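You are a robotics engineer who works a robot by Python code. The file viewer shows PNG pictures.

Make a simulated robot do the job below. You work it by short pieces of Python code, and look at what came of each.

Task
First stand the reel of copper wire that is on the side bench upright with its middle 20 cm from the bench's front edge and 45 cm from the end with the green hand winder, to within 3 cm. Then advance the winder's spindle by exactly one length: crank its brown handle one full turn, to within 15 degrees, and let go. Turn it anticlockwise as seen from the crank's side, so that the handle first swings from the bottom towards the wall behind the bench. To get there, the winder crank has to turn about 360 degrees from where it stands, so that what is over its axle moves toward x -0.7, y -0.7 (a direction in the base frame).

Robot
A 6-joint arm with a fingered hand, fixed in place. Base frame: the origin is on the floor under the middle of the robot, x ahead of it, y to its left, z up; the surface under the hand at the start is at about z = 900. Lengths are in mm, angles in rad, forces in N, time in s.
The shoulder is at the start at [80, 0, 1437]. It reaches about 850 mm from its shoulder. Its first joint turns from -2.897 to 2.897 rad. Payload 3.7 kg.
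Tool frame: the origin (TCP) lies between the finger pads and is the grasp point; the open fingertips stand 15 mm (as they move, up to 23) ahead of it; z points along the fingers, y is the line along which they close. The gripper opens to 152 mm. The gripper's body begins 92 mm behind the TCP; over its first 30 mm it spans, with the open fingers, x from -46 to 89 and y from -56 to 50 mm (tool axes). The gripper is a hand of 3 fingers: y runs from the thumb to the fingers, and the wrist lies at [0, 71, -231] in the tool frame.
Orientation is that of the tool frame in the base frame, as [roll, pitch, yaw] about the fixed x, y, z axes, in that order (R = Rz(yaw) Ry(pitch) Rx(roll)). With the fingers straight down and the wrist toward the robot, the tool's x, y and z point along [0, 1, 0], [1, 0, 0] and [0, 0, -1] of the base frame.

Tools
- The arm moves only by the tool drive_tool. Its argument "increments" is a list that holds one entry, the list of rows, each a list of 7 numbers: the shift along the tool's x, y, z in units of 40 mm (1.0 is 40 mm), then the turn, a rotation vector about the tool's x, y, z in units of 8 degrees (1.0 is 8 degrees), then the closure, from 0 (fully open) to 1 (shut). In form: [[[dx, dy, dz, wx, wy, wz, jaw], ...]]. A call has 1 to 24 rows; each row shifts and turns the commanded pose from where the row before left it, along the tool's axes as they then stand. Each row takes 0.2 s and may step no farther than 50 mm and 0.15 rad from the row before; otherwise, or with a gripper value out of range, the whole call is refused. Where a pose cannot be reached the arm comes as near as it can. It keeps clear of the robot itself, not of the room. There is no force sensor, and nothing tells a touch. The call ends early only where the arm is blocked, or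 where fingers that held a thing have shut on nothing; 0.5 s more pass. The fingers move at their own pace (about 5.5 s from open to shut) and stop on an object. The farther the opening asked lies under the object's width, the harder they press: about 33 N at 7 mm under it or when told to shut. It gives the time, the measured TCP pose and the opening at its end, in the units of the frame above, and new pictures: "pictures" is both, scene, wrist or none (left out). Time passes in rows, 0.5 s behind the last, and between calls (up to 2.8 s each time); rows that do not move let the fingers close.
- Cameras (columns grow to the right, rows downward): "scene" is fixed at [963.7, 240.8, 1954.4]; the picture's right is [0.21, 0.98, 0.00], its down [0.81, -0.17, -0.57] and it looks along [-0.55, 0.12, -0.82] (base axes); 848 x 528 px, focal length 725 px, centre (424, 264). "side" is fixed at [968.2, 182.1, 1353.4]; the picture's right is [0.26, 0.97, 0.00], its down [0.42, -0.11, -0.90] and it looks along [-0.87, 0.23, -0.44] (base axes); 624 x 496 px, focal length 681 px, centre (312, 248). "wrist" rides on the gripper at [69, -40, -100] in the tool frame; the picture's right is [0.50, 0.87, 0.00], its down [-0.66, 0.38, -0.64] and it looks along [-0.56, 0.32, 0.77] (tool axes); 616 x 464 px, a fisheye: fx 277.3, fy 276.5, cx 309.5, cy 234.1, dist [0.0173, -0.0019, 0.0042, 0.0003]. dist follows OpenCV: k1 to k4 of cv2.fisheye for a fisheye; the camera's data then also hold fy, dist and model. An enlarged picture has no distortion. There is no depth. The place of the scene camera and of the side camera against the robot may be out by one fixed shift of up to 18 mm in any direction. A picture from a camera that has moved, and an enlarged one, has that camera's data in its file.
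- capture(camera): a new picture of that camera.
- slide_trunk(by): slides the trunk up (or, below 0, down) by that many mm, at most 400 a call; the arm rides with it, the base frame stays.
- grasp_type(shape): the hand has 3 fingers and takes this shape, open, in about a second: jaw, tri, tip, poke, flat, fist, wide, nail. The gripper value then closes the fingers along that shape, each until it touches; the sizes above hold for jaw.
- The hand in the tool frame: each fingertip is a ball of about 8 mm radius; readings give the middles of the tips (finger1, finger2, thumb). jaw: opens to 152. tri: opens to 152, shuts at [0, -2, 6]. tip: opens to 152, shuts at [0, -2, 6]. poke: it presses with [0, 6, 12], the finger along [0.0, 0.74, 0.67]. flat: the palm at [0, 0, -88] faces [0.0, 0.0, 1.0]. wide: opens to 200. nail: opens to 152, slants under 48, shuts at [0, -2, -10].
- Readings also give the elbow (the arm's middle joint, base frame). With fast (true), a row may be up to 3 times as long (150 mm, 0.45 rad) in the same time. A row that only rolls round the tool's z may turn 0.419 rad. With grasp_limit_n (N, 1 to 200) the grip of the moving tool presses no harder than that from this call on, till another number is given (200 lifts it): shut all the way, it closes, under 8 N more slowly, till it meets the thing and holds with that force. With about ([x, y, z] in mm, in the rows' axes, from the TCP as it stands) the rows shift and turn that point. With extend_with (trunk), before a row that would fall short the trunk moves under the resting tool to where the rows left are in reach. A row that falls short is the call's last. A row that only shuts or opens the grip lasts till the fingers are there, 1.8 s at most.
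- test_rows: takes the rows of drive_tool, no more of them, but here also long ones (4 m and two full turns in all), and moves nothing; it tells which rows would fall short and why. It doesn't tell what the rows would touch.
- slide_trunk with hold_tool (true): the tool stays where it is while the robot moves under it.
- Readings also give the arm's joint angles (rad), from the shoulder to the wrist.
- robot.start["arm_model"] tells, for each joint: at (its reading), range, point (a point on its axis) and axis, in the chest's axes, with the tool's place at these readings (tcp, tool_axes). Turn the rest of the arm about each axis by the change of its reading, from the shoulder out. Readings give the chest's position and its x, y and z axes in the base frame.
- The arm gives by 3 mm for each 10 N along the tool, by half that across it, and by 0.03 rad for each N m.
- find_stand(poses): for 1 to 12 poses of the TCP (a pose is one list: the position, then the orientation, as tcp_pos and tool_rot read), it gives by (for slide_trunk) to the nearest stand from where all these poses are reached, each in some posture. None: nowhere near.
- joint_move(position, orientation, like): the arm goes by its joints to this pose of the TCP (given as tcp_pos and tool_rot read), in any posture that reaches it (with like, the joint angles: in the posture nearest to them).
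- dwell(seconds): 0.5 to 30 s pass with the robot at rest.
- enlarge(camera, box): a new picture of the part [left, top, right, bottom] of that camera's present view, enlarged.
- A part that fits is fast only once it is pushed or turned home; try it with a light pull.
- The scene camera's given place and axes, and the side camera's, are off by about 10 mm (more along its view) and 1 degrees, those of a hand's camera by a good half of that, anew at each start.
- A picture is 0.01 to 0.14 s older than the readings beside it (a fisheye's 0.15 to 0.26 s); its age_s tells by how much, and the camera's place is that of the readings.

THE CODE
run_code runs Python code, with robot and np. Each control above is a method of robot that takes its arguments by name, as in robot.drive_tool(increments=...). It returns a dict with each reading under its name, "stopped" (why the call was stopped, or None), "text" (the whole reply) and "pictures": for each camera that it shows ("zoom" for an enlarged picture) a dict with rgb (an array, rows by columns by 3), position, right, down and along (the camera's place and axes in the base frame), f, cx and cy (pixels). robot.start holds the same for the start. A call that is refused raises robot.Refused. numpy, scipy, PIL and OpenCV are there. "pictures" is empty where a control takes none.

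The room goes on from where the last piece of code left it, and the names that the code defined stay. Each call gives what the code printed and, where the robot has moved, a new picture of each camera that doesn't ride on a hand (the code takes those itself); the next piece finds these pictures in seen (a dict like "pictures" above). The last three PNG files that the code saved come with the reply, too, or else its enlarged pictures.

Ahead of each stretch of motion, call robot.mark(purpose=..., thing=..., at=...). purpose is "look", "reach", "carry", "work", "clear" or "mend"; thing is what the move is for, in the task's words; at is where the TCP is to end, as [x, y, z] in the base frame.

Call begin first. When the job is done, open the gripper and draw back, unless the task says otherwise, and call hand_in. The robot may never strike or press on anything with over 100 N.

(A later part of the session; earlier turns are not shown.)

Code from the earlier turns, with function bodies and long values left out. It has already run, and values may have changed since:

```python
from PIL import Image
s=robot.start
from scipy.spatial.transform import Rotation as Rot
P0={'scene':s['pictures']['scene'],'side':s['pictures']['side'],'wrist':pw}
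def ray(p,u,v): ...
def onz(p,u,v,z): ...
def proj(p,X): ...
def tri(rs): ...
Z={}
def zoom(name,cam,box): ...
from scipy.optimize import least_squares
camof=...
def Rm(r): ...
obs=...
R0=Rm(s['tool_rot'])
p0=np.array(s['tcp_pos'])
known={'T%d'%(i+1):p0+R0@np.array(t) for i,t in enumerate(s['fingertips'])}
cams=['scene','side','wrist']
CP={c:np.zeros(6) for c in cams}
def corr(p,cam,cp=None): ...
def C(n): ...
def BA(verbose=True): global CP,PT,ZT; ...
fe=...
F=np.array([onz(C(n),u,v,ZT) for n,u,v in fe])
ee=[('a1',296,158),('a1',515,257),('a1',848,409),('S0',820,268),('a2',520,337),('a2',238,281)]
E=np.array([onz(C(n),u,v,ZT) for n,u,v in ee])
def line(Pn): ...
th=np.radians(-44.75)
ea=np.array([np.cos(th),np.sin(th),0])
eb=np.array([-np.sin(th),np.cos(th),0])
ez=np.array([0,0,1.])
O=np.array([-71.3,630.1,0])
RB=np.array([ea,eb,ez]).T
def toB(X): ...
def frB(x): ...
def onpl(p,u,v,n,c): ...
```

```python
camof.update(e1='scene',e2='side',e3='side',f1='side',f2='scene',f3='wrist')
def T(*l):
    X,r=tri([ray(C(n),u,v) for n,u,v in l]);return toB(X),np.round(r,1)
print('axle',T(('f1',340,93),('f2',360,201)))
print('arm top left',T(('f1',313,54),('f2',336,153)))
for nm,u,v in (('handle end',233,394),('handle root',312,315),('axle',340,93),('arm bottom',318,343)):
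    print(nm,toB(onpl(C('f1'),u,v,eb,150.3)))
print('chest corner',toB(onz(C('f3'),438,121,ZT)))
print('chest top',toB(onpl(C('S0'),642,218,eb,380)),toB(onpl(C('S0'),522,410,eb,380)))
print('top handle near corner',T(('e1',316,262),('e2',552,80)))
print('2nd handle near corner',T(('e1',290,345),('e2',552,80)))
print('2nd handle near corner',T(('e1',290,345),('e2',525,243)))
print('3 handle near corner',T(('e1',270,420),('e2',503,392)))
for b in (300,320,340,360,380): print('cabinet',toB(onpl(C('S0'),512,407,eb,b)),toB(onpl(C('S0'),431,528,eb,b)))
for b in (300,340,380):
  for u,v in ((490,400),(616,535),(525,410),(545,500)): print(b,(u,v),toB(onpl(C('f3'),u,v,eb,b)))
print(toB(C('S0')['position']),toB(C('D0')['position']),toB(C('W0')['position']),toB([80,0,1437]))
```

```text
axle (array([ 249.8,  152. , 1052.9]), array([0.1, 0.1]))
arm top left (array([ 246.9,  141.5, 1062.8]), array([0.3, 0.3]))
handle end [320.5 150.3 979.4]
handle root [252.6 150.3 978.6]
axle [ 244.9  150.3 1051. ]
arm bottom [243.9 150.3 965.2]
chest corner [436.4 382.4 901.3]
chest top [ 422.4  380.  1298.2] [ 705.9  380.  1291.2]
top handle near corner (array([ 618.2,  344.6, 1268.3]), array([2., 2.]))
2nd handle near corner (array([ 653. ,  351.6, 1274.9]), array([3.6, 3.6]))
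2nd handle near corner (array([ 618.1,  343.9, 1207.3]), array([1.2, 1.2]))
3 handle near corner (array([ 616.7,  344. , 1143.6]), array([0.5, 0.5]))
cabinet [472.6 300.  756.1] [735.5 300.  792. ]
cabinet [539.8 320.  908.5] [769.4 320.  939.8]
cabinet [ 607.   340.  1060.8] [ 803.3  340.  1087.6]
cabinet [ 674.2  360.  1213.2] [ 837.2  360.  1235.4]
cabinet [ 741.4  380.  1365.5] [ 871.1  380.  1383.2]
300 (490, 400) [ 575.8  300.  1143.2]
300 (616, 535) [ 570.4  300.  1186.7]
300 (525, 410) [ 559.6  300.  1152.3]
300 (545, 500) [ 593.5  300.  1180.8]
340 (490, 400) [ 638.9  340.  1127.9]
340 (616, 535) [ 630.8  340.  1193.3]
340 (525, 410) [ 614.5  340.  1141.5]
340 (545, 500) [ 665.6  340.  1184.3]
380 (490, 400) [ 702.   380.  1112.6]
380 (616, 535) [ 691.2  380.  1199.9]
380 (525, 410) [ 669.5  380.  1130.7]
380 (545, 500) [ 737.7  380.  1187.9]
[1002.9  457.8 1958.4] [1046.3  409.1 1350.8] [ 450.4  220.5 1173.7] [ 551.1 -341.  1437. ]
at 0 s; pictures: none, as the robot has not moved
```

```python
am=s['arm_model'];q_at=np.array(am['at']);QR=np.array(am['range']);JP=np.array(am['point']);JA=np.array(am['axis'])
M_R=np.array(am['tool_axes']).T;M_p=np.array(am['tcp'])
act=[0,1,3,4,5,6]
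def FK(q,ch=1437.2):
    R=np.eye(3);t=np.array([-0.4,0.1,ch]);pts=[]
    for i in range(7):
        pts.append(R@JP[i]+t)
        if i==2: continue
        Ri=Rot.from_rotvec(JA[i]/np.linalg.norm(JA[i])*(q[i]-q_at[i])).as_matrix()
        t=t+R@(JP[i]-Ri@JP[i]);R=R@Ri
    return R@M_p+t,R@M_R,np.array(pts)
def IK(p,R,q0,ch=1437.2):
    def f(x):
        q=np.zeros(7);q[act]=x;pp,RR,_=FK(q,ch)
        return np.r_[pp-p,200*Rot.from_matrix(RR@R.T).as_rotvec()]
    so=least_squares(f,np.array(q0)[act],method='lm');q=np.zeros(7);q[act]=so.x
    return q,np.linalg.norm(so.fun)
def marg(q): return np.minimum(q-QR[:,0],QR[:,1]-q)[act]
np.set_printoptions(precision=2,suppress=True,linewidth=160)
for l in ((('f1',487,231),('b1',664,199)),(('f1',526,381),('b1',696,281)),(('b2',139,165),('b1',213,278)),(('b2',106,293),('b1',175,372))):
    X,r=tri([ray(C(n),u,v) for n,u,v in l]);x=R0.T@(X-p0);d=np.array([np.sign(x[0])*.866,.5]);print(x,'radial',x[:2]@d,r)
reel0=np.array([567.4,324.5,945]);reel1=frB([450,200,945])
q0=np.array(s['joint angles'])
for sg in (1,-1):
  q=q0
  for dy in range(0,200,20):
    R=Rm([np.pi,0,np.pi/2+sg*np.radians(dy)])
    q,e=IK(reel0,R,q);qa,ea_=IK(reel0+[0,0,70],R,q);qb,eb_=IK(reel1,R,q);qc,ec_=IK(reel1+[0,0,70],R,qb)
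    print(sg*dy,q,round(e,1),marg(q).min().round(2),marg(qa).min().round(2),qb,marg(qb).min().round(2),marg(qc).min().round(2))
```

```text
[ 55.1   41.87 -49.81] radial 68.6527978605664 [np.float64(0.06264657699425658), np.float64(0.06264657699438365)]
[ 65.29  46.93 -16.63] radial 80.004670552712 [np.float64(0.14731961330080315), np.float64(0.14731961330063179)]
[-55.26  43.67 -51.52] radial 69.69449128113607 [np.float64(0.1926452643903259), np.float64(0.1926452643904234)]
[-65.02  48.06 -17.63] radial 80.33931688614194 [np.float64(0.010874016981329688), np.float64(0.010874016981281695)]
0 [-0.53  1.06  0.    0.24  0.34 -1.69  0.5 ] 58.5 0.2 0.16 [-0.88  1.04  0.    0.24  0.52 -1.65  0.82] 0.2 0.2
20 [-0.56  1.07  0.    0.24  0.14 -1.75  0.21] 63.6 0.2 0.1 [-0.91  1.05  0.    0.24  0.36 -1.75  0.54] 0.2 0.1
40 [-0.6   1.07  0.    0.24 -0.07 -1.76 -0.1 ] 64.4 0.2 0.09 [-0.94  1.06  0.    0.24  0.16 -1.81  0.24] 0.19 0.03
60 [-0.63  1.07  0.    0.24 -0.27 -1.72 -0.39] 60.8 0.2 0.13 [-0.98  1.06  0.    0.24 -0.04 -1.83 -0.06] 0.18 0.01
80 [-0.66  1.06  0.    0.24 -0.45 -1.63 -0.68] 53.1 0.2 0.2 [-1.02  1.06  0.    0.24 -0.25 -1.79 -0.37] 0.2 0.05
100 [-0.69  1.05  0.    0.24 -0.59 -1.51 -0.95] 42.0 0.2 0.2 [-1.05  1.05  0.    0.24 -0.43 -1.71 -0.66] 0.2 0.14
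120 [-0.7   1.04  0.    0.24 -0.69 -1.36 -1.21] 28.5 0.2 0.2 [-1.08  1.04  0.    0.24 -0.58 -1.59 -0.93] 0.2 0.2
140 [-0.7   1.03  0.    0.24 -0.74 -1.18 -1.47] 13.8 0.2 0.48 [-1.1   1.03  0.    0.24 -0.68 -1.45 -1.19] 0.2 -0.22
160 [-0.69  0.98  0.    0.34 -0.7  -1.04 -1.82] 0.0 0.3 0.65 [-1.1   0.86  0.    0.59 -0.7  -1.4  -1.58] 0.55 0.37
180 [-0.66  0.8   0.    0.72 -0.49 -0.99 -2.32] 0.0 0.68 0.54 [-1.09  0.72  0.    0.87 -0.63 -1.29 -1.97] 0.72 0.51
0 [-0.53  1.06  0.    0.24  0.34 -1.69  0.5 ] 58.5 0.2 0.16 [-0.88  1.04  0.    0.24  0.52 -1.65  0.82] 0.2 0.2
-20 [-0.5   1.06  0.    0.24  0.5  -1.59  0.78] 49.5 0.2 0.2 [-0.86  1.03  0.    0.24  0.64 -1.51  1.08] 0.2 0.25
-40 [-0.48  1.05  0.    0.24  0.63 -1.46  1.04] 37.3 0.2 0.2 [-0.85  1.02  0.    0.24  0.72 -1.35  1.35] 0.2 0.31
-60 [-0.47  1.04  0.    0.24  0.72 -1.3   1.3 ] 23.2 0.2 0.2 [-0.85  0.77  0.    0.78  0.67 -1.34  1.81] 0.66 0.45
-80 [-0.47  1.03  0.    0.24  0.74 -1.12  1.58] 8.5 0.2 0.59 [-0.88  0.67  0.    0.98  0.55 -1.21  2.19] 0.8 0.59
-100 [-0.49  0.88  0.    0.55  0.62 -1.05  2.02] 0.0 0.52 0.69 [-0.91  0.6   0.    1.1   0.34 -1.09  2.6 ] 0.41 0.32
-120 [-0.53  0.77  0.    0.78  0.4  -0.96  2.49] 0.0 0.51 0.4 [-0.96  0.58  0.    1.14  0.06 -1.03  3.04] -0.04 -0.06
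-140 [-0.57  0.73  0.    0.86  0.1  -0.9   2.98] 0.0 0.02 -0.01 [-1.01  0.59  0.    1.12 -0.23 -1.05  3.5 ] -0.5 -0.44
-160 [-0.62  0.74  0.    0.84 -0.22 -0.91  3.49] 0.0 -0.48 -0.42 [-1.06  0.64  0.    1.04 -0.48 -1.15  3.93] -0.93 -0.81
-180 [-0.66  0.8   0.    0.72 -0.49 -0.99  3.96] 0.0 -0.96 -0.82 [-1.09  0.72  0.    0.87 -0.63 -1.29  4.32] -1.31 -1.16
at 0 s; pictures: none, as the robot has not moved
```

```python
def finger(sv):
    an=np.radians(np.array([40,18,10])*(1-sv)+np.array([10,-30,-50])*sv);L=[55,35,23.5]
    P=[np.array([34.,-92])]
    for a,l in zip(an,L): P.append(P[-1]+l*np.array([np.sin(a),np.cos(a)]))
    return np.array(P)
FD=np.array([[.866,.5],[-.866,.5],[0,-1]])
def spheres(p,R,sv,q=None,ch=1437.2):
    L=[([0,0,-112],50),([0,5,-145],42),([0,26,-177],42),([0,71,-231],62),([72,-42,-107],28)]
    for d in FD: L.append(([32*d[0],32*d[1],-108],26))
    Fp=finger(sv)
    for d in FD:
        for i in range(3):
            for t in (0.33,0.66,1):
                r,z=Fp[i]*(1-t)+Fp[i+1]*t;L.append(([r*d[0],r*d[1],z],11))
    c=np.array([p+R@np.array(x) for x,_ in L]);r=np.array([x for _,x in L],float)
    if q is not None:
        J=FK(q,ch)[2];ex=[J[5]*(1-t)+J[4]*t for t in np.linspace(0.2,1.3,6)]+[J[3]]
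        c=np.vstack([c,ex]);r=np.r_[r,[48]*6,70]
    return c,r
def dbox(c,lo,hi): return np.linalg.norm(np.maximum(0,np.maximum(np.array(lo)-c,c-np.array(hi))),axis=1)
def clear(p,R,sv,q=None,ch=1437.2,reel=(450,200)):
    c,r=spheres(p,R,sv,q,ch);c=toB(c)
    dr=np.hypot(np.maximum(0,np.hypot(c[:,0]-reel[0],c[:,1]-reel[1])-40),np.maximum(0,c[:,2]-981))-r
    return np.array([dr.min(),(c[:,2]-r-901).min(),min((dbox(c,[425,380,900],[712,700,1300])-r).min(),(dbox(c,[510,336,930],[635,400,1280])-r).min()),
        (dbox(c,[40,90,900],[250,215,1110])-r).min()])
def crankR(phi,psi,roll):
    # hand lies in direction h from the grip; psi 0: above, 90: front
    u=np.cos(psi)*ez-np.sin(psi)*eb;h=np.cos(phi)*ea+np.sin(phi)*u;z=-h
    y=ea-(ea@z)*z;y/=np.linalg.norm(y);x=np.cross(y,z)
    return np.array([x,y,z]).T@Rot.from_rotvec([0,0,roll]).as_matrix()
def hp(t,a=297): return frB([a,151+75*np.sin(t),1052-75*np.cos(t)])
import time;t0=time.time()
out=[]
for ch in (1437,1337):
 for phi in (30,42):
  for psi in (0,30,60,):
   for roll in (0,120,-120):
    R=crankR(*np.radians([phi,psi,roll]))
    for seed in ([-.9,.6,0,1.1,.6,-1.1,2.],[-.9,.6,0,1.1,-.8,-1.1,-1.],[-.9,.6,0,1.1,.8,-1.1,0],[-.9,.6,0,1.1,-2.,.8,0]):
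        q,e=IK(hp(0)-R[:,2]*10,R,seed,ch);q[6]=(q[6]+np.pi)%(2*np.pi)-np.pi;q[4]=(q[4]+np.pi)%(2*np.pi)-np.pi
        if e>1 or marg(q).min()<0: continue
        Q=[];Cl=[];E_=0
        for t in np.linspace(0,2*np.pi,13):
            p=hp(t)-R[:,2]*10;q,e=IK(p,R,q,ch);Q.append(q);Cl.append(clear(p,R,.85,q,ch));E_=max(E_,e)
        Q=np.array(Q);m=min(marg(x).min() for x in Q)
        print(ch,phi,psi,roll,'m',round(m,2),'e',round(E_,1),'cl',np.min(Cl,0).round(),Q.min(0)[act],Q.max(0)[act]);break
print(time.time()-t0)
```

```text
1437 30 0 120 m 0.54 e 0.0 cl [-28.  34.  98.  26.] [-0.97  0.23  0.95  0.42 -1.47 -2.34] [-0.91  0.7   1.87  0.56 -0.93 -2.01]
1437 30 30 120 m 0.1 e 0.0 cl [-28.  36.  96.  26.] [-1.    0.01  1.19  0.44 -0.93 -2.9 ] [-0.93  0.45  1.99  0.92 -0.48 -2.3 ]
1437 30 30 -120 m -0.14 e 0.0 cl [13. 44. 72. 26.] [-0.95  0.35  0.57  0.54 -2.15 -0.92] [-0.91  0.89  1.72  0.67 -1.55 -0.47]
1437 30 60 120 m -0.0 e 0.0 cl [-28.  31.  92.  26.] [-1.03 -0.1   0.96  1.17 -0.58  1.62] [-0.94  0.36  1.85  2.46 -0.3   3.01]
1437 30 60 -120 m 0.26 e 0.0 cl [  4.  31. 144.  26.] [-0.99  0.11  1.14  0.45 -1.75 -1.07] [-0.92  0.55  1.96  0.5  -1.23 -0.77]
1437 42 0 0 m -1.07 e 21.8 cl [37. 57. 48. 22.] [-0.86  0.79 -1.04  1.55 -1.51  0.43] [-0.84  1.55  0.37  1.62 -1.43  1.29]
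1437 42 0 120 m 0.38 e 0.0 cl [-12.  57. 102.  22.] [-1.06  0.28  1.05  0.19 -1.62 -2.21] [-0.98  0.73  1.91  0.28 -1.05 -2.02]
1437 42 30 0 m 0.47 e 0.0 cl [ 37.  49. 102.  22.] [-0.87  0.2   0.51  1.51 -1.51  0.76] [-0.84  0.77  1.71  1.56 -1.48  1.5 ]
1437 42 30 120 m 0.47 e 0.0 cl [ -8.  49. 109.  22.] [-1.14  0.01  1.38  0.05 -1.08 -2.37] [-1.02  0.42  2.1   0.26 -0.53 -2.14]
1437 42 30 -120 m -0.25 e 0.0 cl [37. 49. 99. 22.] [-1.05  0.34  0.9   0.38 -2.25 -0.65] [-0.97  0.81  1.83  0.5  -1.7  -0.32]
1437 42 60 0 m 0.52 e 0.0 cl [ 29.  37. 142.  22.] [-0.88  0.08  0.68  1.52 -1.48  0.2 ] [-0.85  0.61  1.75  1.58 -1.46  0.89]
1437 42 60 120 m -3.58 e 0.0 cl [-13.  37. 115.  22.] [-1.2  -0.16  1.2  -6.44  0.05 -2.12] [-1.05  0.27  1.98 -0.16  0.3   4.16]
1437 42 60 -120 m 0.21 e 0.0 cl [ 29.  37. 154.  22.] [-1.12  0.06  1.35  0.22 -1.8  -0.76] [-1.01  0.48  2.08  0.27 -1.26 -0.57]
1337 30 0 0 m 0.2 e 6.0 cl [14. 56. 48. 26.] [-0.81  0.4   0.24  1.71 -1.6   1.26] [-0.81  1.09  1.64  1.75 -1.46  2.11]
1337 30 0 120 m 0.25 e 0.0 cl [-28.  34.  98.  26.] [-0.97  0.34  1.27  0.41 -1.75 -2.15] [-0.91  0.78  2.03  0.47 -1.24 -1.88]
1337 30 30 0 m 0.35 e 0.0 cl [13. 44. 78. 26.] [-0.82  0.31  0.66  1.71 -1.65  0.95] [-0.81  0.83  1.75  1.74 -1.54  1.64]
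1337 30 30 120 m 0.35 e 0.0 cl [-28.  30.  96.  26.] [-1.    0.09  1.53  0.35 -1.27 -2.47] [-0.93  0.53  2.22  0.56 -0.77 -2.14]
1337 30 30 -120 m -0.35 e 0.0 cl [13. 44. 72. 26.] [-0.95  0.45  1.02  0.58 -2.36 -0.7 ] [-0.91  0.91  1.87  0.83 -1.91 -0.22]
1337 30 60 0 m 0.3 e 0.0 cl [ 4. 31. 99. 26.] [-0.82  0.23  0.78  1.65 -1.71  0.44] [-0.81  0.73  1.8   1.71 -1.63  1.09]
1337 30 60 120 m -0.65 e 0.0 cl [-28.  18.  92.  26.] [-1.03 -0.07  1.45  0.59 -0.61  2.47] [-0.94  0.35  2.16  1.68 -0.32  3.65]
1337 30 60 -120 m -0.04 e 0.0 cl [  4.  31. 144.  26.] [-0.99  0.21  1.45  0.46 -2.05 -0.9 ] [-0.92  0.64  2.16  0.52 -1.56 -0.6 ]
1337 42 0 0 m 0.46 e 0.0 cl [37. 57. 48. 22.] [-0.86  0.44  0.59  1.5  -1.55  1.54] [-0.84  0.99  1.72  1.54 -1.52  2.27]
1337 42 0 120 m 0.1 e 0.0 cl [-12.  57. 102.  22.] [-1.06  0.42  1.3   0.2  -1.91 -2.13] [-0.98  0.85  2.04  0.25 -1.37 -1.96]
1337 42 30 0 m 0.48 e 0.0 cl [ 37.  47. 102.  22.] [-0.87  0.27  1.09  1.49 -1.53  1.23] [-0.84  0.73  1.94  1.53 -1.5   1.83]
1337 42 30 120 m 0.27 e 0.0 cl [ -8.  32. 109.  22.] [-1.14  0.12  1.65  0.04 -1.45 -2.26] [-1.02  0.55  2.3   0.18 -0.88 -2.12]
1337 42 60 0 m 0.5 e 0.0 cl [ 29.  32. 142.  22.] [-0.88  0.13  1.22  1.49 -1.51  0.66] [-0.85  0.57  2.02  1.54 -1.47  1.25]
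1337 42 60 120 m 0.11 e 0.0 cl [-13.  19. 115.  22.] [-1.2  -0.11  1.61 -0.13 -0.67 -2.89] [-1.05  0.31  2.26  0.62 -0.11 -2.16]
1337 42 60 -120 m -0.14 e 0.0 cl [ 29.  37. 154.  22.] [-1.12  0.18  1.61  0.23 -2.15 -0.67] [-1.01  0.61  2.26  0.29 -1.6  -0.47]
3.172762393951416
at 0 s; pictures: none, as the robot has not moved
```

```python
for l in ((('f2',332,437),('e2',385,112)),(('f2',379,418),('e2',399,122))):
    X,r=tri([ray(C(n),u,v) for n,u,v in l]);x=R0.T@(X-p0);print('cam housing',x,np.hypot(*x[:2]),np.round(r,1))
def rows_of(poses,p,R):
    rows=[]
    for pn,Rn,j in poses:
        d=R.T@(pn-p);w=Rot.from_matrix(R.T@Rn).as_rotvec()
        assert np.linalg.norm(d)<=50 and np.linalg.norm(w)<=0.15,(d,w)
        rows.append([float(x) for x in (*(d/40),*(np.degrees(w)/8),j)]);p,R=pn,Rn
    return rows
def bez(P,t):
    P=np.array(P,float)
    while len(P)>1: P=P[:-1]*(1-t)+P[1:]*t
    return P[0]
def trap(t,r=0.2):
    t=min(max(t,0),1);v=1/(1-r)
    return v*t*t/(2*r) if t<r else (1-v*(1-t)**2/(2*r) if t>1-r else v*(t-r/2))
def slerp(Ra,Rb,t): return Ra@Rot.from_rotvec(t*Rot.from_matrix(Ra.T@Rb).as_rotvec()).as_matrix()
def check(poses,q,ch,reel):
    for p,R,j in poses:
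        q,e=IK(p,R,q,ch);print(toB(p).round(),round(j,2),'e',round(e,1),'m',marg(q).min().round(2),q[act],'cl',clear(p,R,j,q,ch,reel).round())
    return q
Rg=Rm([np.pi,0,np.pi/2-np.radians(100)])
rb=toB(reel0);print(rb)
b0=toB(p0);N=24
ctl=[b0,[600,190,1076],[665,205,1076],[rb[0],rb[1],1060],[rb[0],rb[1],1030],[rb[0],rb[1],955]]
poses=[(frB(bez(ctl,trap(i/N))),slerp(R0,Rg,trap(i/17)),min(0.26,0.26*i/10)) for i in range(1,N+1)]
check(poses,q0,1437.2,rb[:2])
rows=rows_of(poses,p0,R0)
print(robot.test_rows(increments=[rows])['text'])
```

```text
cam housing [  76.85  -32.66 -132.64] 83.50338014548805 [0.1 0.1]
cam housing [  90.98  -42.03 -124.13] 100.21702920518217 [0. 0.]
[668.74 232.62 945.  ]
[ 520.  200. 1076.] 0.03 e 0.0 m -0.05 [-0.76  1.17  0.41  0.53 -2.06  0.91] cl [ 89. 156.  29. 176.]
[ 527.  200. 1076.] 0.05 e 0.0 m -0.08 [-0.74  1.13  0.51  0.57 -2.08  0.99] cl [ 89. 156.  33. 183.]
[ 537.  199. 1076.] 0.08 e 0.0 m -0.09 [-0.71  1.08  0.61  0.61 -2.09  1.09] cl [ 89. 155.  39. 197.]
[ 552.  198. 1076.] 0.1 e 0.0 m -0.08 [-0.68  1.04  0.71  0.66 -2.09  1.21] cl [ 89. 154.  47. 216.]
[ 569.  198. 1076.] 0.13 e 0.0 m -0.05 [-0.64  1.    0.78  0.69 -2.06  1.31] cl [ 88. 153.  54. 239.]
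[ 586.  199. 1075.] 0.16 e 0.0 m -0.01 [-0.6   0.98  0.83  0.71 -2.02  1.41] cl [ 78. 152.  49. 255.]
[ 602.  200. 1074.] 0.18 e 0.0 m 0.03 [-0.57  0.96  0.87  0.72 -1.97  1.5 ] cl [ 71. 151.  40. 270.]
[ 615.  203. 1073.] 0.21 e 0.0 m 0.09 [-0.55  0.95  0.9   0.73 -1.92  1.59] cl [ 69. 149.  32. 285.]
[ 627.  206. 1070.] 0.23 e 0.0 m 0.15 [-0.52  0.93  0.92  0.73 -1.86  1.67] cl [ 66. 146.  25. 299.]
[ 637.  209. 1068.] 0.26 e 0.0 m 0.22 [-0.51  0.91  0.95  0.72 -1.79  1.76] cl [ 63. 143.  18. 312.]
[ 645.  213. 1064.] 0.26 e 0.0 m 0.28 [-0.5   0.9   0.97  0.7  -1.72  1.85] cl [ 60. 140.  12. 324.]
[ 652.  216. 1060.] 0.26 e 0.0 m 0.36 [-0.49  0.88  0.99  0.68 -1.65  1.94] cl [ 55. 135.  13. 336.]
[ 657.  220. 1055.] 0.26 e 0.0 m 0.43 [-0.49  0.86  1.01  0.64 -1.58  2.04] cl [ 51. 130.  20. 347.]
[ 661.  223. 1049.] 0.26 e 0.0 m 0.5 [-0.49  0.84  1.03  0.6  -1.51  2.14] cl [ 46. 124.  30. 358.]
[ 664.  226. 1041.] 0.26 e 0.0 m 0.56 [-0.49  0.83  1.03  0.57 -1.44  2.21] cl [ 40. 116.  39. 365.]
[ 666.  228. 1033.] 0.26 e 0.0 m 0.62 [-0.49  0.82  1.01  0.55 -1.39  2.24] cl [ 33. 108.  43. 364.]
[ 667.  230. 1023.] 0.26 e 0.0 m 0.66 [-0.49  0.82  0.97  0.54 -1.35  2.24] cl [ 26.  98.  40. 364.]
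[ 668.  231. 1011.] 0.26 e 0.0 m 0.7 [-0.49  0.82  0.92  0.55 -1.31  2.21] cl [ 18.  87.  39. 364.]
[669. 232. 998.] 0.26 e 0.0 m 0.74 [-0.49  0.83  0.86  0.56 -1.26  2.18] cl [ 13.  73.  38. 365.]
[669. 232. 984.] 0.26 e 0.0 m 0.77 [-0.49  0.83  0.8   0.57 -1.21  2.15] cl [ 13.  60.  38. 365.]
[669. 233. 972.] 0.26 e 0.0 m 0.7 [-0.49  0.84  0.74  0.58 -1.17  2.12] cl [ 13.  48.  38. 365.]
[669. 233. 963.] 0.26 e 0.0 m 0.65 [-0.49  0.85  0.69  0.59 -1.13  2.09] cl [ 13.  38.  38. 366.]
[669. 233. 957.] 0.26 e 0.0 m 0.61 [-0.49  0.86  0.65  0.6  -1.11  2.07] cl [ 13.  32.  38. 366.]
[669. 233. 955.] 0.26 e 0.0 m 0.6 [-0.49  0.86  0.63  0.6  -1.1   2.06] cl [ 13.  30.  38. 366.]
would fall short: row 3, 23 (row 3: joint 5 at its end (1 is at the shoulder); short by 11.0 mm and 0.087 rad; another posture of the arm reaches the last pose; with extend_with the robot looks for a place from which the rows are in reach)
fingertips at the last pose, as now bent (base frame): [[633.0, 271.0, 949.0], [489.0, 296.0, 949.0], [583.0, 407.0, 949.0]]
at 0 s; pictures: scene, side
```

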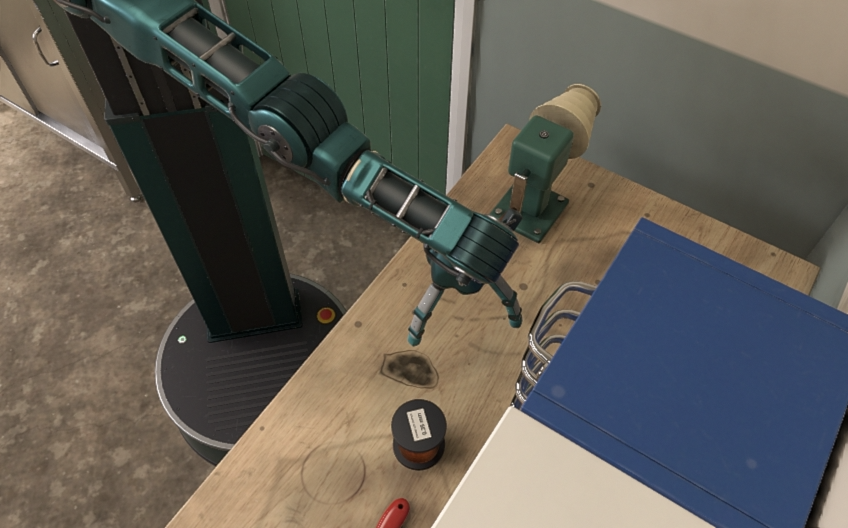

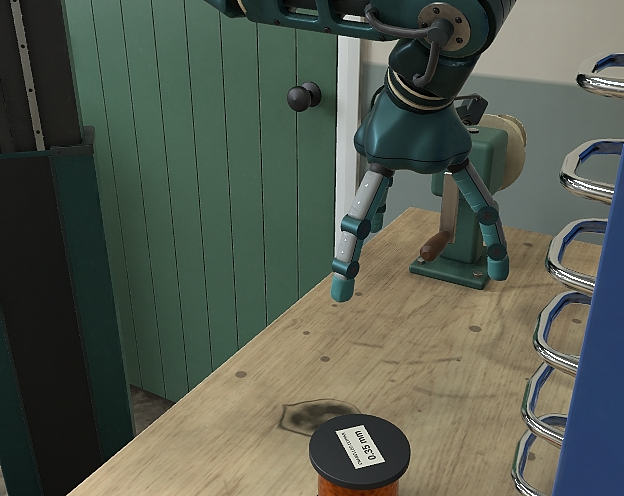

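```python
N=18
ctl=[b0,[545,190,1040],[640,175,1035],[rb[0],205,1040],[rb[0],rb[1],1025]]
poses=[(frB(bez(ctl,trap(i/N,.15))),slerp(R0,Rg,trap((i-1)/16)),min(0.26,0.26*i/10)) for i in range(1,N+1)]
check(poses,q0,1437.2,rb[:2])
rows=rows_of(poses,p0,R0)
print(robot.test_rows(increments=[rows])['text'])
```

```text
[ 519.  200. 1074.] 0.03 e 0.0 m -0.04 [-0.76  1.19  0.37  0.52 -2.04  0.88] cl [ 88. 155.  28. 174.]
[ 524.  199. 1069.] 0.05 e 0.0 m -0.05 [-0.75  1.16  0.42  0.53 -2.06  0.91] cl [ 83. 149.  29. 177.]
[ 534.  196. 1062.] 0.08 e 0.0 m -0.07 [-0.73  1.1   0.52  0.56 -2.07  0.97] cl [ 76. 141.  34. 186.]
[ 546.  193. 1056.] 0.1 e 0.0 m -0.06 [-0.7   1.04  0.63  0.6  -2.07  1.07] cl [ 72. 134.  42. 200.]
[ 560.  191. 1051.] 0.13 e 0.0 m -0.04 [-0.66  0.99  0.73  0.65 -2.05  1.2 ] cl [ 70. 129.  52. 219.]
[ 575.  190. 1047.] 0.16 e 0.0 m -0.01 [-0.63  0.94  0.81  0.68 -2.01  1.31] cl [ 60. 124.  62. 240.]
[ 590.  190. 1044.] 0.18 e 0.0 m 0.04 [-0.59  0.91  0.87  0.7  -1.97  1.41] cl [ 44. 120.  55. 259.]
[ 604.  190. 1041.] 0.21 e 0.0 m 0.09 [-0.56  0.88  0.92  0.72 -1.92  1.51] cl [ 38. 117.  48. 274.]
[ 618.  191. 1039.] 0.23 e 0.0 m 0.15 [-0.53  0.86  0.96  0.72 -1.86  1.61] cl [ 35. 115.  41. 289.]
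[ 630.  194. 1038.] 0.26 e 0.0 m 0.21 [-0.51  0.84  0.99  0.72 -1.8   1.7 ] cl [ 33. 113.  34. 304.]
[ 641.  198. 1037.] 0.26 e 0.0 m 0.28 [-0.49  0.83  1.01  0.71 -1.73  1.8 ] cl [ 32. 112.  28. 318.]
[ 650.  202. 1035.] 0.26 e 0.0 m 0.35 [-0.48  0.82  1.03  0.69 -1.66  1.89] cl [ 31. 111.  24. 331.]
[ 657.  208. 1034.] 0.26 e 0.0 m 0.43 [-0.48  0.81  1.04  0.65 -1.58  1.99] cl [ 30. 109.  27. 344.]
[ 663.  214. 1032.] 0.26 e 0.0 m 0.5 [-0.48  0.8   1.04  0.61 -1.5   2.1 ] cl [ 31. 108.  35. 357.]
[ 667.  221. 1030.] 0.26 e 0.0 m 0.57 [-0.48  0.81  1.03  0.58 -1.43  2.18] cl [ 29. 105.  43. 366.]
[ 668.  227. 1028.] 0.26 e 0.0 m 0.63 [-0.49  0.82  0.99  0.55 -1.38  2.23] cl [ 29. 103.  44. 365.]
[ 669.  231. 1026.] 0.26 e 0.0 m 0.66 [-0.49  0.83  0.96  0.54 -1.35  2.24] cl [ 29. 101.  39. 365.]
[ 669.  233. 1025.] 0.26 e 0.0 m 0.66 [-0.49  0.83  0.95  0.54 -1.34  2.23] cl [ 29. 100.  38. 365.]
would fall short: row 4 (row 4: joint 5 at its end (1 is at the shoulder); short by 15.0 mm and 0.105 rad; another posture of the arm reaches the last pose; with extend_with the robot looks for a place from which the rows are in reach)
fingertips at the last pose, as now bent (base frame): [[633.0, 271.0, 1018.0], [489.0, 296.0, 1019.0], [583.0, 408.0, 1018.0]]
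at 0 s; pictures: scene, side
```

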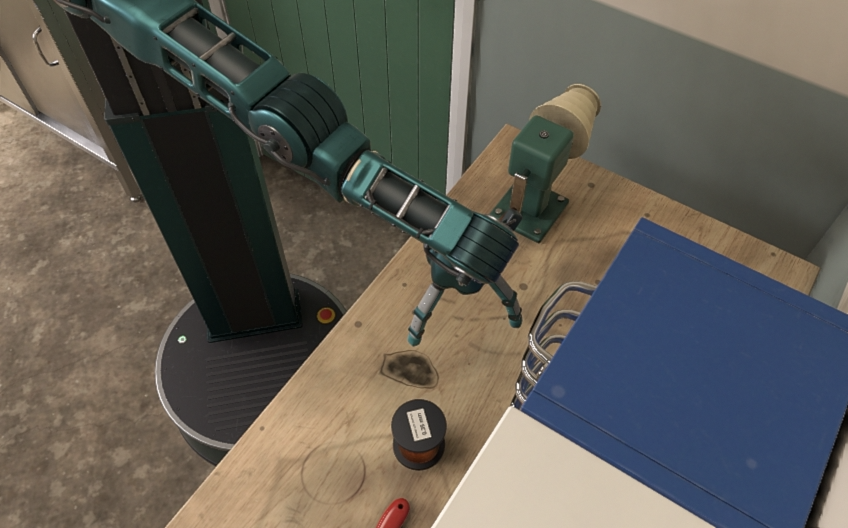

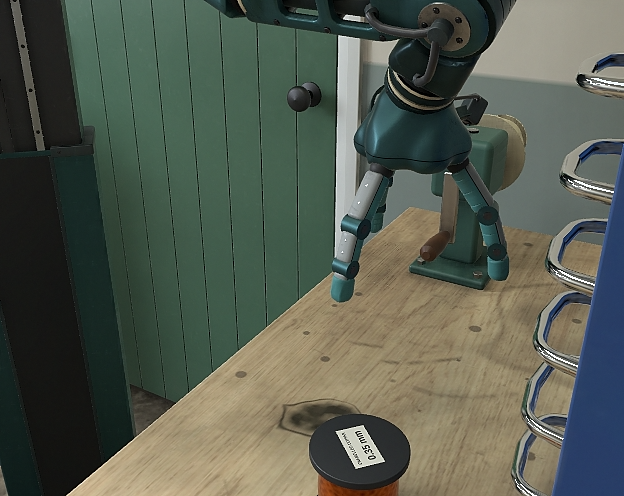

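```python
N=18
ctl=[b0,[580,200,1065],[655,210,1050],[rb[0],rb[1],1025]]
def lean(t): return Rot.from_rotvec(ea*np.radians(12)*6.75*t*(1-t)**2).as_matrix()
poses=[(frB(bez(ctl,trap(i/N,.15))),lean(i/N)@slerp(R0,Rg,trap(i/17)),min(0.26,0.26*i/10)) for i in range(1,N+1)]
check(poses,q0,1437.2,rb[:2])
rows=rows_of(poses,p0,R0)
print(robot.test_rows(increments=[rows])['text'])
```

```text
[ 520.  201. 1075.] 0.03 e 0.0 m -0.15 [-0.75  1.03  0.73  0.57 -2.15  0.98] cl [ 87. 152.  45. 176.]
[ 527.  201. 1074.] 0.05 e 0.0 m -0.16 [-0.74  0.95  0.91  0.6  -2.16  1.05] cl [ 84. 148.  45. 183.]
[ 538.  201. 1072.] 0.08 e 0.0 m -0.13 [-0.71  0.89  1.02  0.64 -2.14  1.12] cl [ 79. 144.  46. 197.]
[ 551.  201. 1070.] 0.1 e 0.0 m -0.09 [-0.67  0.85  1.11  0.68 -2.09  1.22] cl [ 75. 141.  47. 214.]
[ 563.  202. 1067.] 0.13 e 0.0 m -0.03 [-0.64  0.81  1.16  0.72 -2.04  1.31] cl [ 72. 136.  49. 232.]
[ 576.  203. 1065.] 0.16 e 0.0 m 0.03 [-0.61  0.79  1.19  0.74 -1.98  1.39] cl [ 69. 131.  52. 244.]
[ 588.  204. 1062.] 0.18 e 0.0 m 0.09 [-0.58  0.77  1.21  0.76 -1.92  1.48] cl [ 66. 127.  55. 257.]
[ 600.  206. 1059.] 0.21 e 0.0 m 0.15 [-0.55  0.76  1.22  0.76 -1.86  1.56] cl [ 64. 124.  51. 270.]
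[ 611.  208. 1056.] 0.23 e 0.0 m 0.21 [-0.53  0.75  1.21  0.76 -1.8   1.65] cl [ 61. 121.  43. 283.]
[ 622.  210. 1052.] 0.26 e 0.0 m 0.28 [-0.52  0.75  1.2   0.75 -1.73  1.74] cl [ 55. 118.  35. 297.]
[ 632.  213. 1049.] 0.26 e 0.0 m 0.34 [-0.5   0.76  1.18  0.73 -1.67  1.83] cl [ 49. 116.  27. 311.]
[ 641.  215. 1045.] 0.26 e 0.0 m 0.41 [-0.49  0.76  1.16  0.7  -1.6   1.92] cl [ 44. 114.  21. 325.]
[ 649.  219. 1041.] 0.26 e 0.0 m 0.47 [-0.49  0.77  1.13  0.67 -1.53  2.02] cl [ 38. 112.  23. 339.]
[ 656.  222. 1037.] 0.26 e 0.0 m 0.54 [-0.49  0.78  1.11  0.62 -1.47  2.12] cl [ 34. 109.  31. 353.]
[ 662.  226. 1033.] 0.26 e 0.0 m 0.59 [-0.49  0.79  1.06  0.58 -1.41  2.19] cl [ 32. 106.  39. 363.]
[ 666.  229. 1029.] 0.26 e 0.0 m 0.64 [-0.49  0.81  1.01  0.55 -1.37  2.23] cl [ 30. 103.  42. 364.]
[ 668.  232. 1026.] 0.26 e 0.0 m 0.66 [-0.49  0.83  0.97  0.55 -1.35  2.24] cl [ 29. 101.  38. 364.]
[ 669.  233. 1025.] 0.26 e 0.0 m 0.66 [-0.49  0.83  0.95  0.54 -1.34  2.23] cl [ 29. 100.  38. 365.]
would fall short: row 1, 2, 3, 4, 5, 12, 13, 15, 16, 17 (row 1: joint 5 at its end (1 is at the shoulder); short by 2.0 mm and 0.07 rad; another posture of the arm reaches the last pose; with extend_with the robot looks for a place from which the rows are in reach)
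fingertips at the last pose, as now bent (base frame): [[633.0, 271.0, 1019.0], [489.0, 296.0, 1019.0], [583.0, 408.0, 1018.0]]
at 0 s; pictures: scene, side
```

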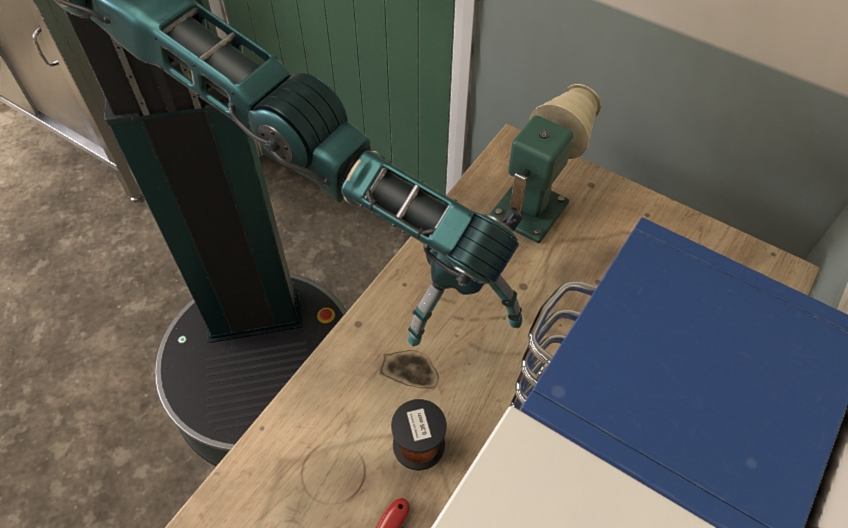

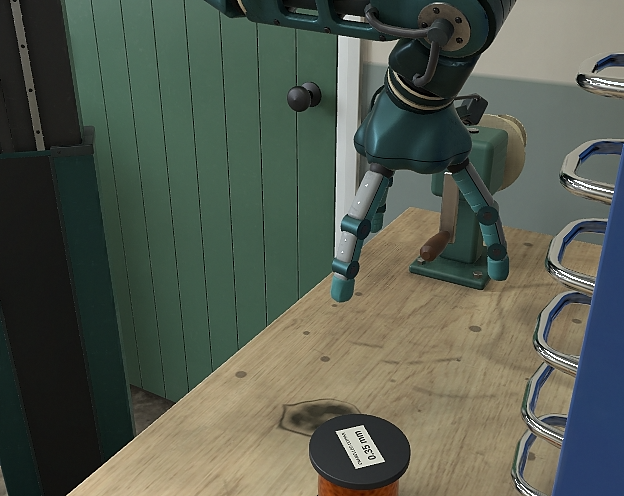

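```python
pA=frB([rb[0],rb[1],1025]);qA,_=IK(pA,Rg,[-0.49,0.83,0,0.95,0.54,-1.34,2.23]);qs,_=IK(p0,R0,q0)
qM,_=IK(frB([612,195,1050]),slerp(R0,Rg,.5),(qs+qA)/2);print(qs,qM,qA,(qs+qA)/2,toB(FK((qs+qA)/2)[0]))
N=18
qc=2*qM-(qs+qA)/2;qc[5]=max(qc[5],-1.93)
poses=[(*FK(bez([qs,qc,qA],trap(i/N,.15)))[:2],min(0.26,0.26*i/10)) for i in range(1,N+1)]
check(poses,q0,1437.2,rb[:2]);print([round(np.degrees(np.arccos(-R[2,2])),1) for _,R,_ in poses[:-1]])
rows=rows_of(poses,p0,R0)
print(robot.test_rows(increments=[rows])['text'])
```

```text
[-0.76  1.2   0.    0.36  0.52 -2.04  0.88] [-0.55  0.87  0.    0.97  0.73 -1.87  1.63] [-0.49  0.83  0.    0.95  0.54 -1.34  2.23] [-0.63  1.02  0.    0.66  0.53 -1.69  1.56] [ 612.93  226.53 1039.36]
[ 521.  202. 1075.] 0.03 e 0.0 m -0.03 [-0.75  1.18  0.38  0.53 -2.04  0.9 ] cl [ 88. 155.  28. 176.]
[ 529.  206. 1072.] 0.05 e 0.0 m -0.02 [-0.73  1.15  0.45  0.56 -2.03  0.96] cl [ 82. 151.  30. 186.]
[ 543.  210. 1068.] 0.08 e 0.0 m -0.01 [-0.7   1.1   0.54  0.6  -2.01  1.06] cl [ 76. 145.  36. 202.]
[ 558.  212. 1064.] 0.1 e 0.0 m 0.02 [-0.67  1.05  0.64  0.64 -1.99  1.16] cl [ 70. 140.  36. 221.]
[ 571.  212. 1061.] 0.13 e 0.0 m 0.05 [-0.64  1.01  0.73  0.67 -1.96  1.26] cl [ 67. 136.  39. 239.]
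[ 583.  212. 1058.] 0.16 e 0.0 m 0.08 [-0.61  0.97  0.8   0.69 -1.93  1.36] cl [ 65. 132.  41. 251.]
[ 594.  211. 1055.] 0.18 e 0.0 m 0.11 [-0.59  0.93  0.87  0.71 -1.89  1.45] cl [ 59. 129.  36. 262.]
[ 604.  209. 1053.] 0.21 e 0.0 m 0.15 [-0.57  0.9   0.92  0.72 -1.86  1.54] cl [ 53. 126.  32. 273.]
[ 613.  208. 1051.] 0.23 e 0.0 m 0.2 [-0.55  0.87  0.97  0.73 -1.81  1.63] cl [ 49. 123.  28. 284.]
[ 621.  208. 1048.] 0.26 e 0.0 m 0.24 [-0.53  0.85  1.    0.73 -1.76  1.72] cl [ 45. 121.  24. 295.]
[ 628.  208. 1046.] 0.26 e 0.0 m 0.29 [-0.52  0.84  1.02  0.72 -1.71  1.8 ] cl [ 42. 119.  21. 305.]
[ 635.  210. 1043.] 0.26 e 0.0 m 0.35 [-0.51  0.82  1.03  0.7  -1.66  1.89] cl [ 38. 116.  17. 316.]
[ 642.  213. 1040.] 0.26 e 0.0 m 0.41 [-0.5   0.82  1.04  0.68 -1.6   1.96] cl [ 35. 114.  16. 327.]
[ 649.  217. 1036.] 0.26 e 0.0 m 0.47 [-0.49  0.82  1.03  0.65 -1.53  2.04] cl [ 31. 111.  20. 340.]
[ 656.  222. 1032.] 0.26 e 0.0 m 0.54 [-0.49  0.82  1.01  0.62 -1.46  2.12] cl [ 28. 107.  28. 353.]
[ 663.  227. 1028.] 0.26 e 0.0 m 0.61 [-0.49  0.83  0.98  0.58 -1.4   2.18] cl [ 28. 103.  38. 365.]
[ 667.  231. 1026.] 0.26 e 0.0 m 0.65 [-0.49  0.83  0.96  0.55 -1.36  2.22] cl [ 28. 101.  40. 365.]
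[ 669.  233. 1025.] 0.26 e 0.0 m 0.66 [-0.49  0.83  0.95  0.54 -1.34  2.23] cl [ 29. 100.  38. 365.]
[np.float64(0.4), np.float64(1.0), np.float64(1.9), np.float64(2.6), np.float64(3.1), np.float64(3.2), np.float64(3.2), np.float64(3.0), np.float64(2.7), np.float64(2.3), np.float64(1.9), np.float64(1.5), np.float64(1.2), np.float64(1.0), np.float64(0.8), np.float64(0.4), np.float64(0.1)]
would fall short: row 4, 5, 7, 9, 17 (row 4: joint 3 at its end (1 is at the shoulder); short by 15.0 mm and 0.122 rad; another posture of the arm reaches the last pose; with extend_with the robot looks for a place from which the rows are in reach)
fingertips at the last pose, as now bent (base frame): [[633.0, 271.0, 1018.0], [489.0, 296.0, 1019.0], [583.0, 407.0, 1018.0]]
at 0 s; pictures: scene, side
```

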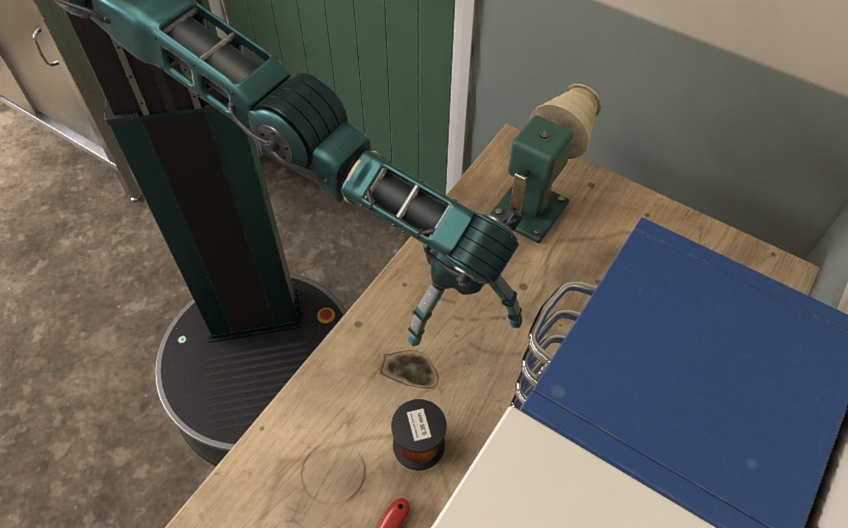

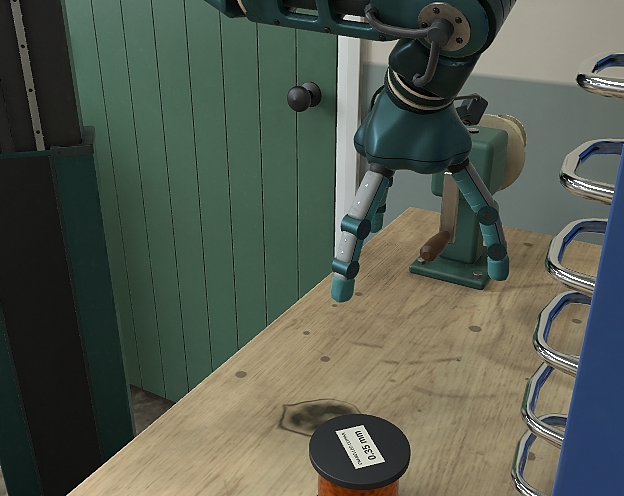

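```python
qs=q0.copy();pf,Rf,_=FK(qs);print(pf-p0)
def jpath(Q,N,r=.15):
    out=[]
    for i in range(1,N+1):
        t=trap(i/N,r);p,R,_=FK(bez(Q,t));out.append((p+(p0-pf)*(1-t),R,min(0.26,0.26*i/10)))
    return out
cands={}
for nm,(bb,zz,ln) in {'a':(200,1050,-6),'b':(185,1050,-6),'c':(170,1050,-10),'d':(200,1040,0)}.items():
    qM,_=IK(frB([612,bb,zz]),Rot.from_rotvec(ea*np.radians(ln)).as_matrix()@slerp(R0,Rg,.5),(qs+qA)/2)
    ps=jpath([qs,2*qM-(qs+qA)/2,qA],18);cands[nm]=ps
    print(nm,qM,np.min([clear(p,R,j,reel=rb[:2]) for p,R,j in ps],0).round())
    print(robot.test_rows(increments=[rows_of(ps,p0,R0)])['text'].split('\n')[0])
ps=jpath([qs,qA],18);cands['lin']=ps
print('lin',np.min([clear(p,R,j,reel=rb[:2]) for p,R,j in ps],0).round())
tr=robot.test_rows(increments=[rows_of(ps,p0,R0)]);print({k:v for k,v in tr.items() if k!='pictures'})
```

```text
[-0.04  0.02 -0.54]
a [-0.56  1.03  0.    0.64  0.69 -1.81  1.59] [ 24. 100.   7. 176.]
every row is in reach
b [-0.55  0.94  0.    0.83  0.71 -1.89  1.65] [ 24. 100.  20. 176.]
every row is in reach
c [-0.55  0.94  0.    0.81  0.7  -1.94  1.69] [ 21. 100.  24. 176.]
every row is in reach
d [-0.55  0.89  0.    0.89  0.72 -1.83  1.59] [ 23. 100.  18. 176.]
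every row is in reach
lin [ 27.  96.  -9. 175.]
{'stopped': None, 'text': 'every row is in reach\nfingertips at the last pose, as now bent (base frame): [[633.0, 271.0, 1018.0], [489.0, 296.0, 1019.0], [583.0, 408.0, 1018.0]]', 'every row is in reach': '', 'fingertips at the last pose, as now bent (base frame)': [[633.0, 271.0, 1018.0], [489.0, 296.0, 1019.0], [583.0, 408.0, 1018.0]]}
at 0 s; pictures: scene, side
```

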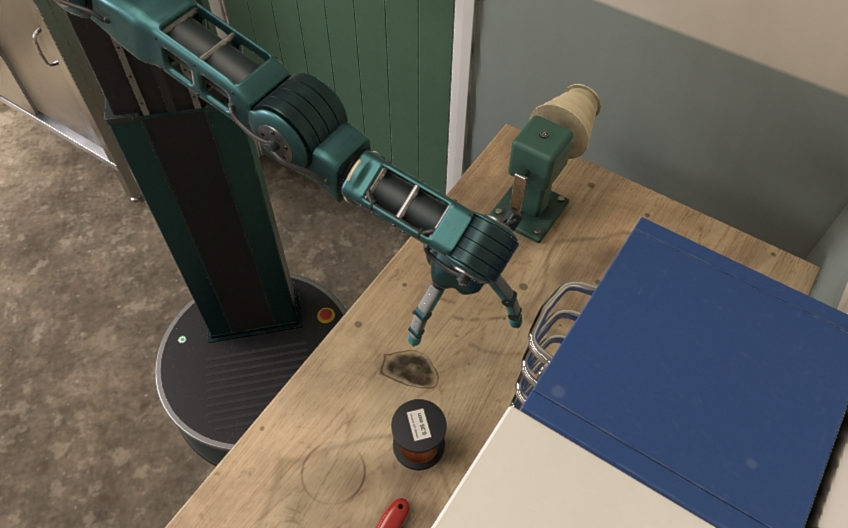

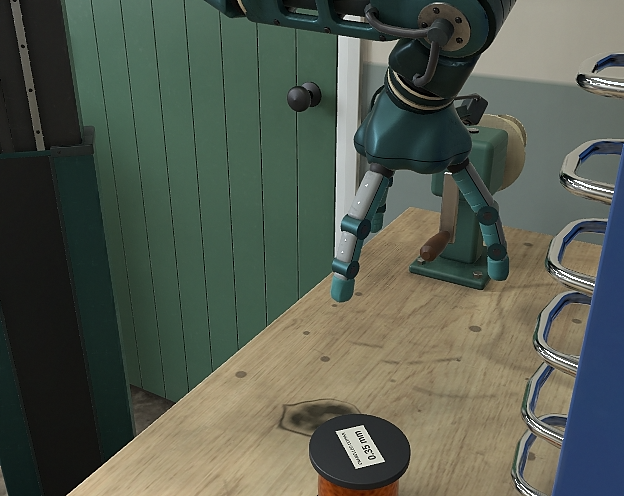

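```python
def drive(poses,p,R,**kw):
    global st
    st=robot.drive_tool(increments=[rows_of(poses,p,R)],**kw);print(st['text'])
    pm=np.array(st['tcp_pos']);Rr=Rm(st['tool_rot'])
    print('bench',toB(pm),'err',RB.T@(pm-poses[-1][0]),'rot err',np.degrees(Rot.from_matrix(Rr@poses[-1][1].T).as_rotvec())@RB)
    return pm,Rr
robot.mark(purpose='reach',thing='reel of copper wire',at=[567.4,324.5,955])
pm,Rr=drive(cands['b'],p0,R0,pictures='wrist')
Z['W1']=st['pictures']['wrist'];camof['W1']='wrist';st1=st
Image.fromarray(Z['W1']['rgb']).resize((1232,928),Image.LANCZOS).save('w1.png')
def zoom(name,cam,box):
    z=robot.enlarge(camera=cam,box=[int(b) for b in box])['pictures']['zoom']; Z[name]=z;camof[name]=cam
    Image.fromarray(z['rgb']).save(name+'.png');return z
zoom('g1','scene',[470,160,560,250]);zoom('g2','side',[405,160,485,280])
```

```text
time_s: 1.5
tcp_pos: [465.3, 378.2, 1065.6]
tool_rot: [-3.126, 0.053, 1.265]
width: 127.3
shape: jaw
fingertips: [[60.9, 36.2, 7.6], [-61.0, 34.6, 6.8], [-0.6, -72.5, 7.4]]
joint angles: [-0.672, 1.302, 0.0, 0.07, 0.567, -1.815, 1.011]
elbow: [345.3, 209.4, 1382.6]
out of reach, approached as far as the arm can: row 5 (row 5: joint 3 at its end (1 is at the shoulder); short by 14.0 mm and 0.122 rad)
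joints allow a turn about the tool's z of: [0.0, 0.0]
trunk travel left (down, up): [-798.0, 42.0]
chest position: [0.6, 0.9, 1437.9]
chest axes: [[1.0, 0.0, 0.0], [0.0, 1.0, -0.0005], [0.0, 0.0005, 1.0]]
bench [ 558.43  198.88 1065.6 ] err [-110.32  -33.74   40.6 ] rot err [-2.98  1.75 82.43]
at 2 s; pictures: scene, side, w1.png, g1.png, g2.png
```

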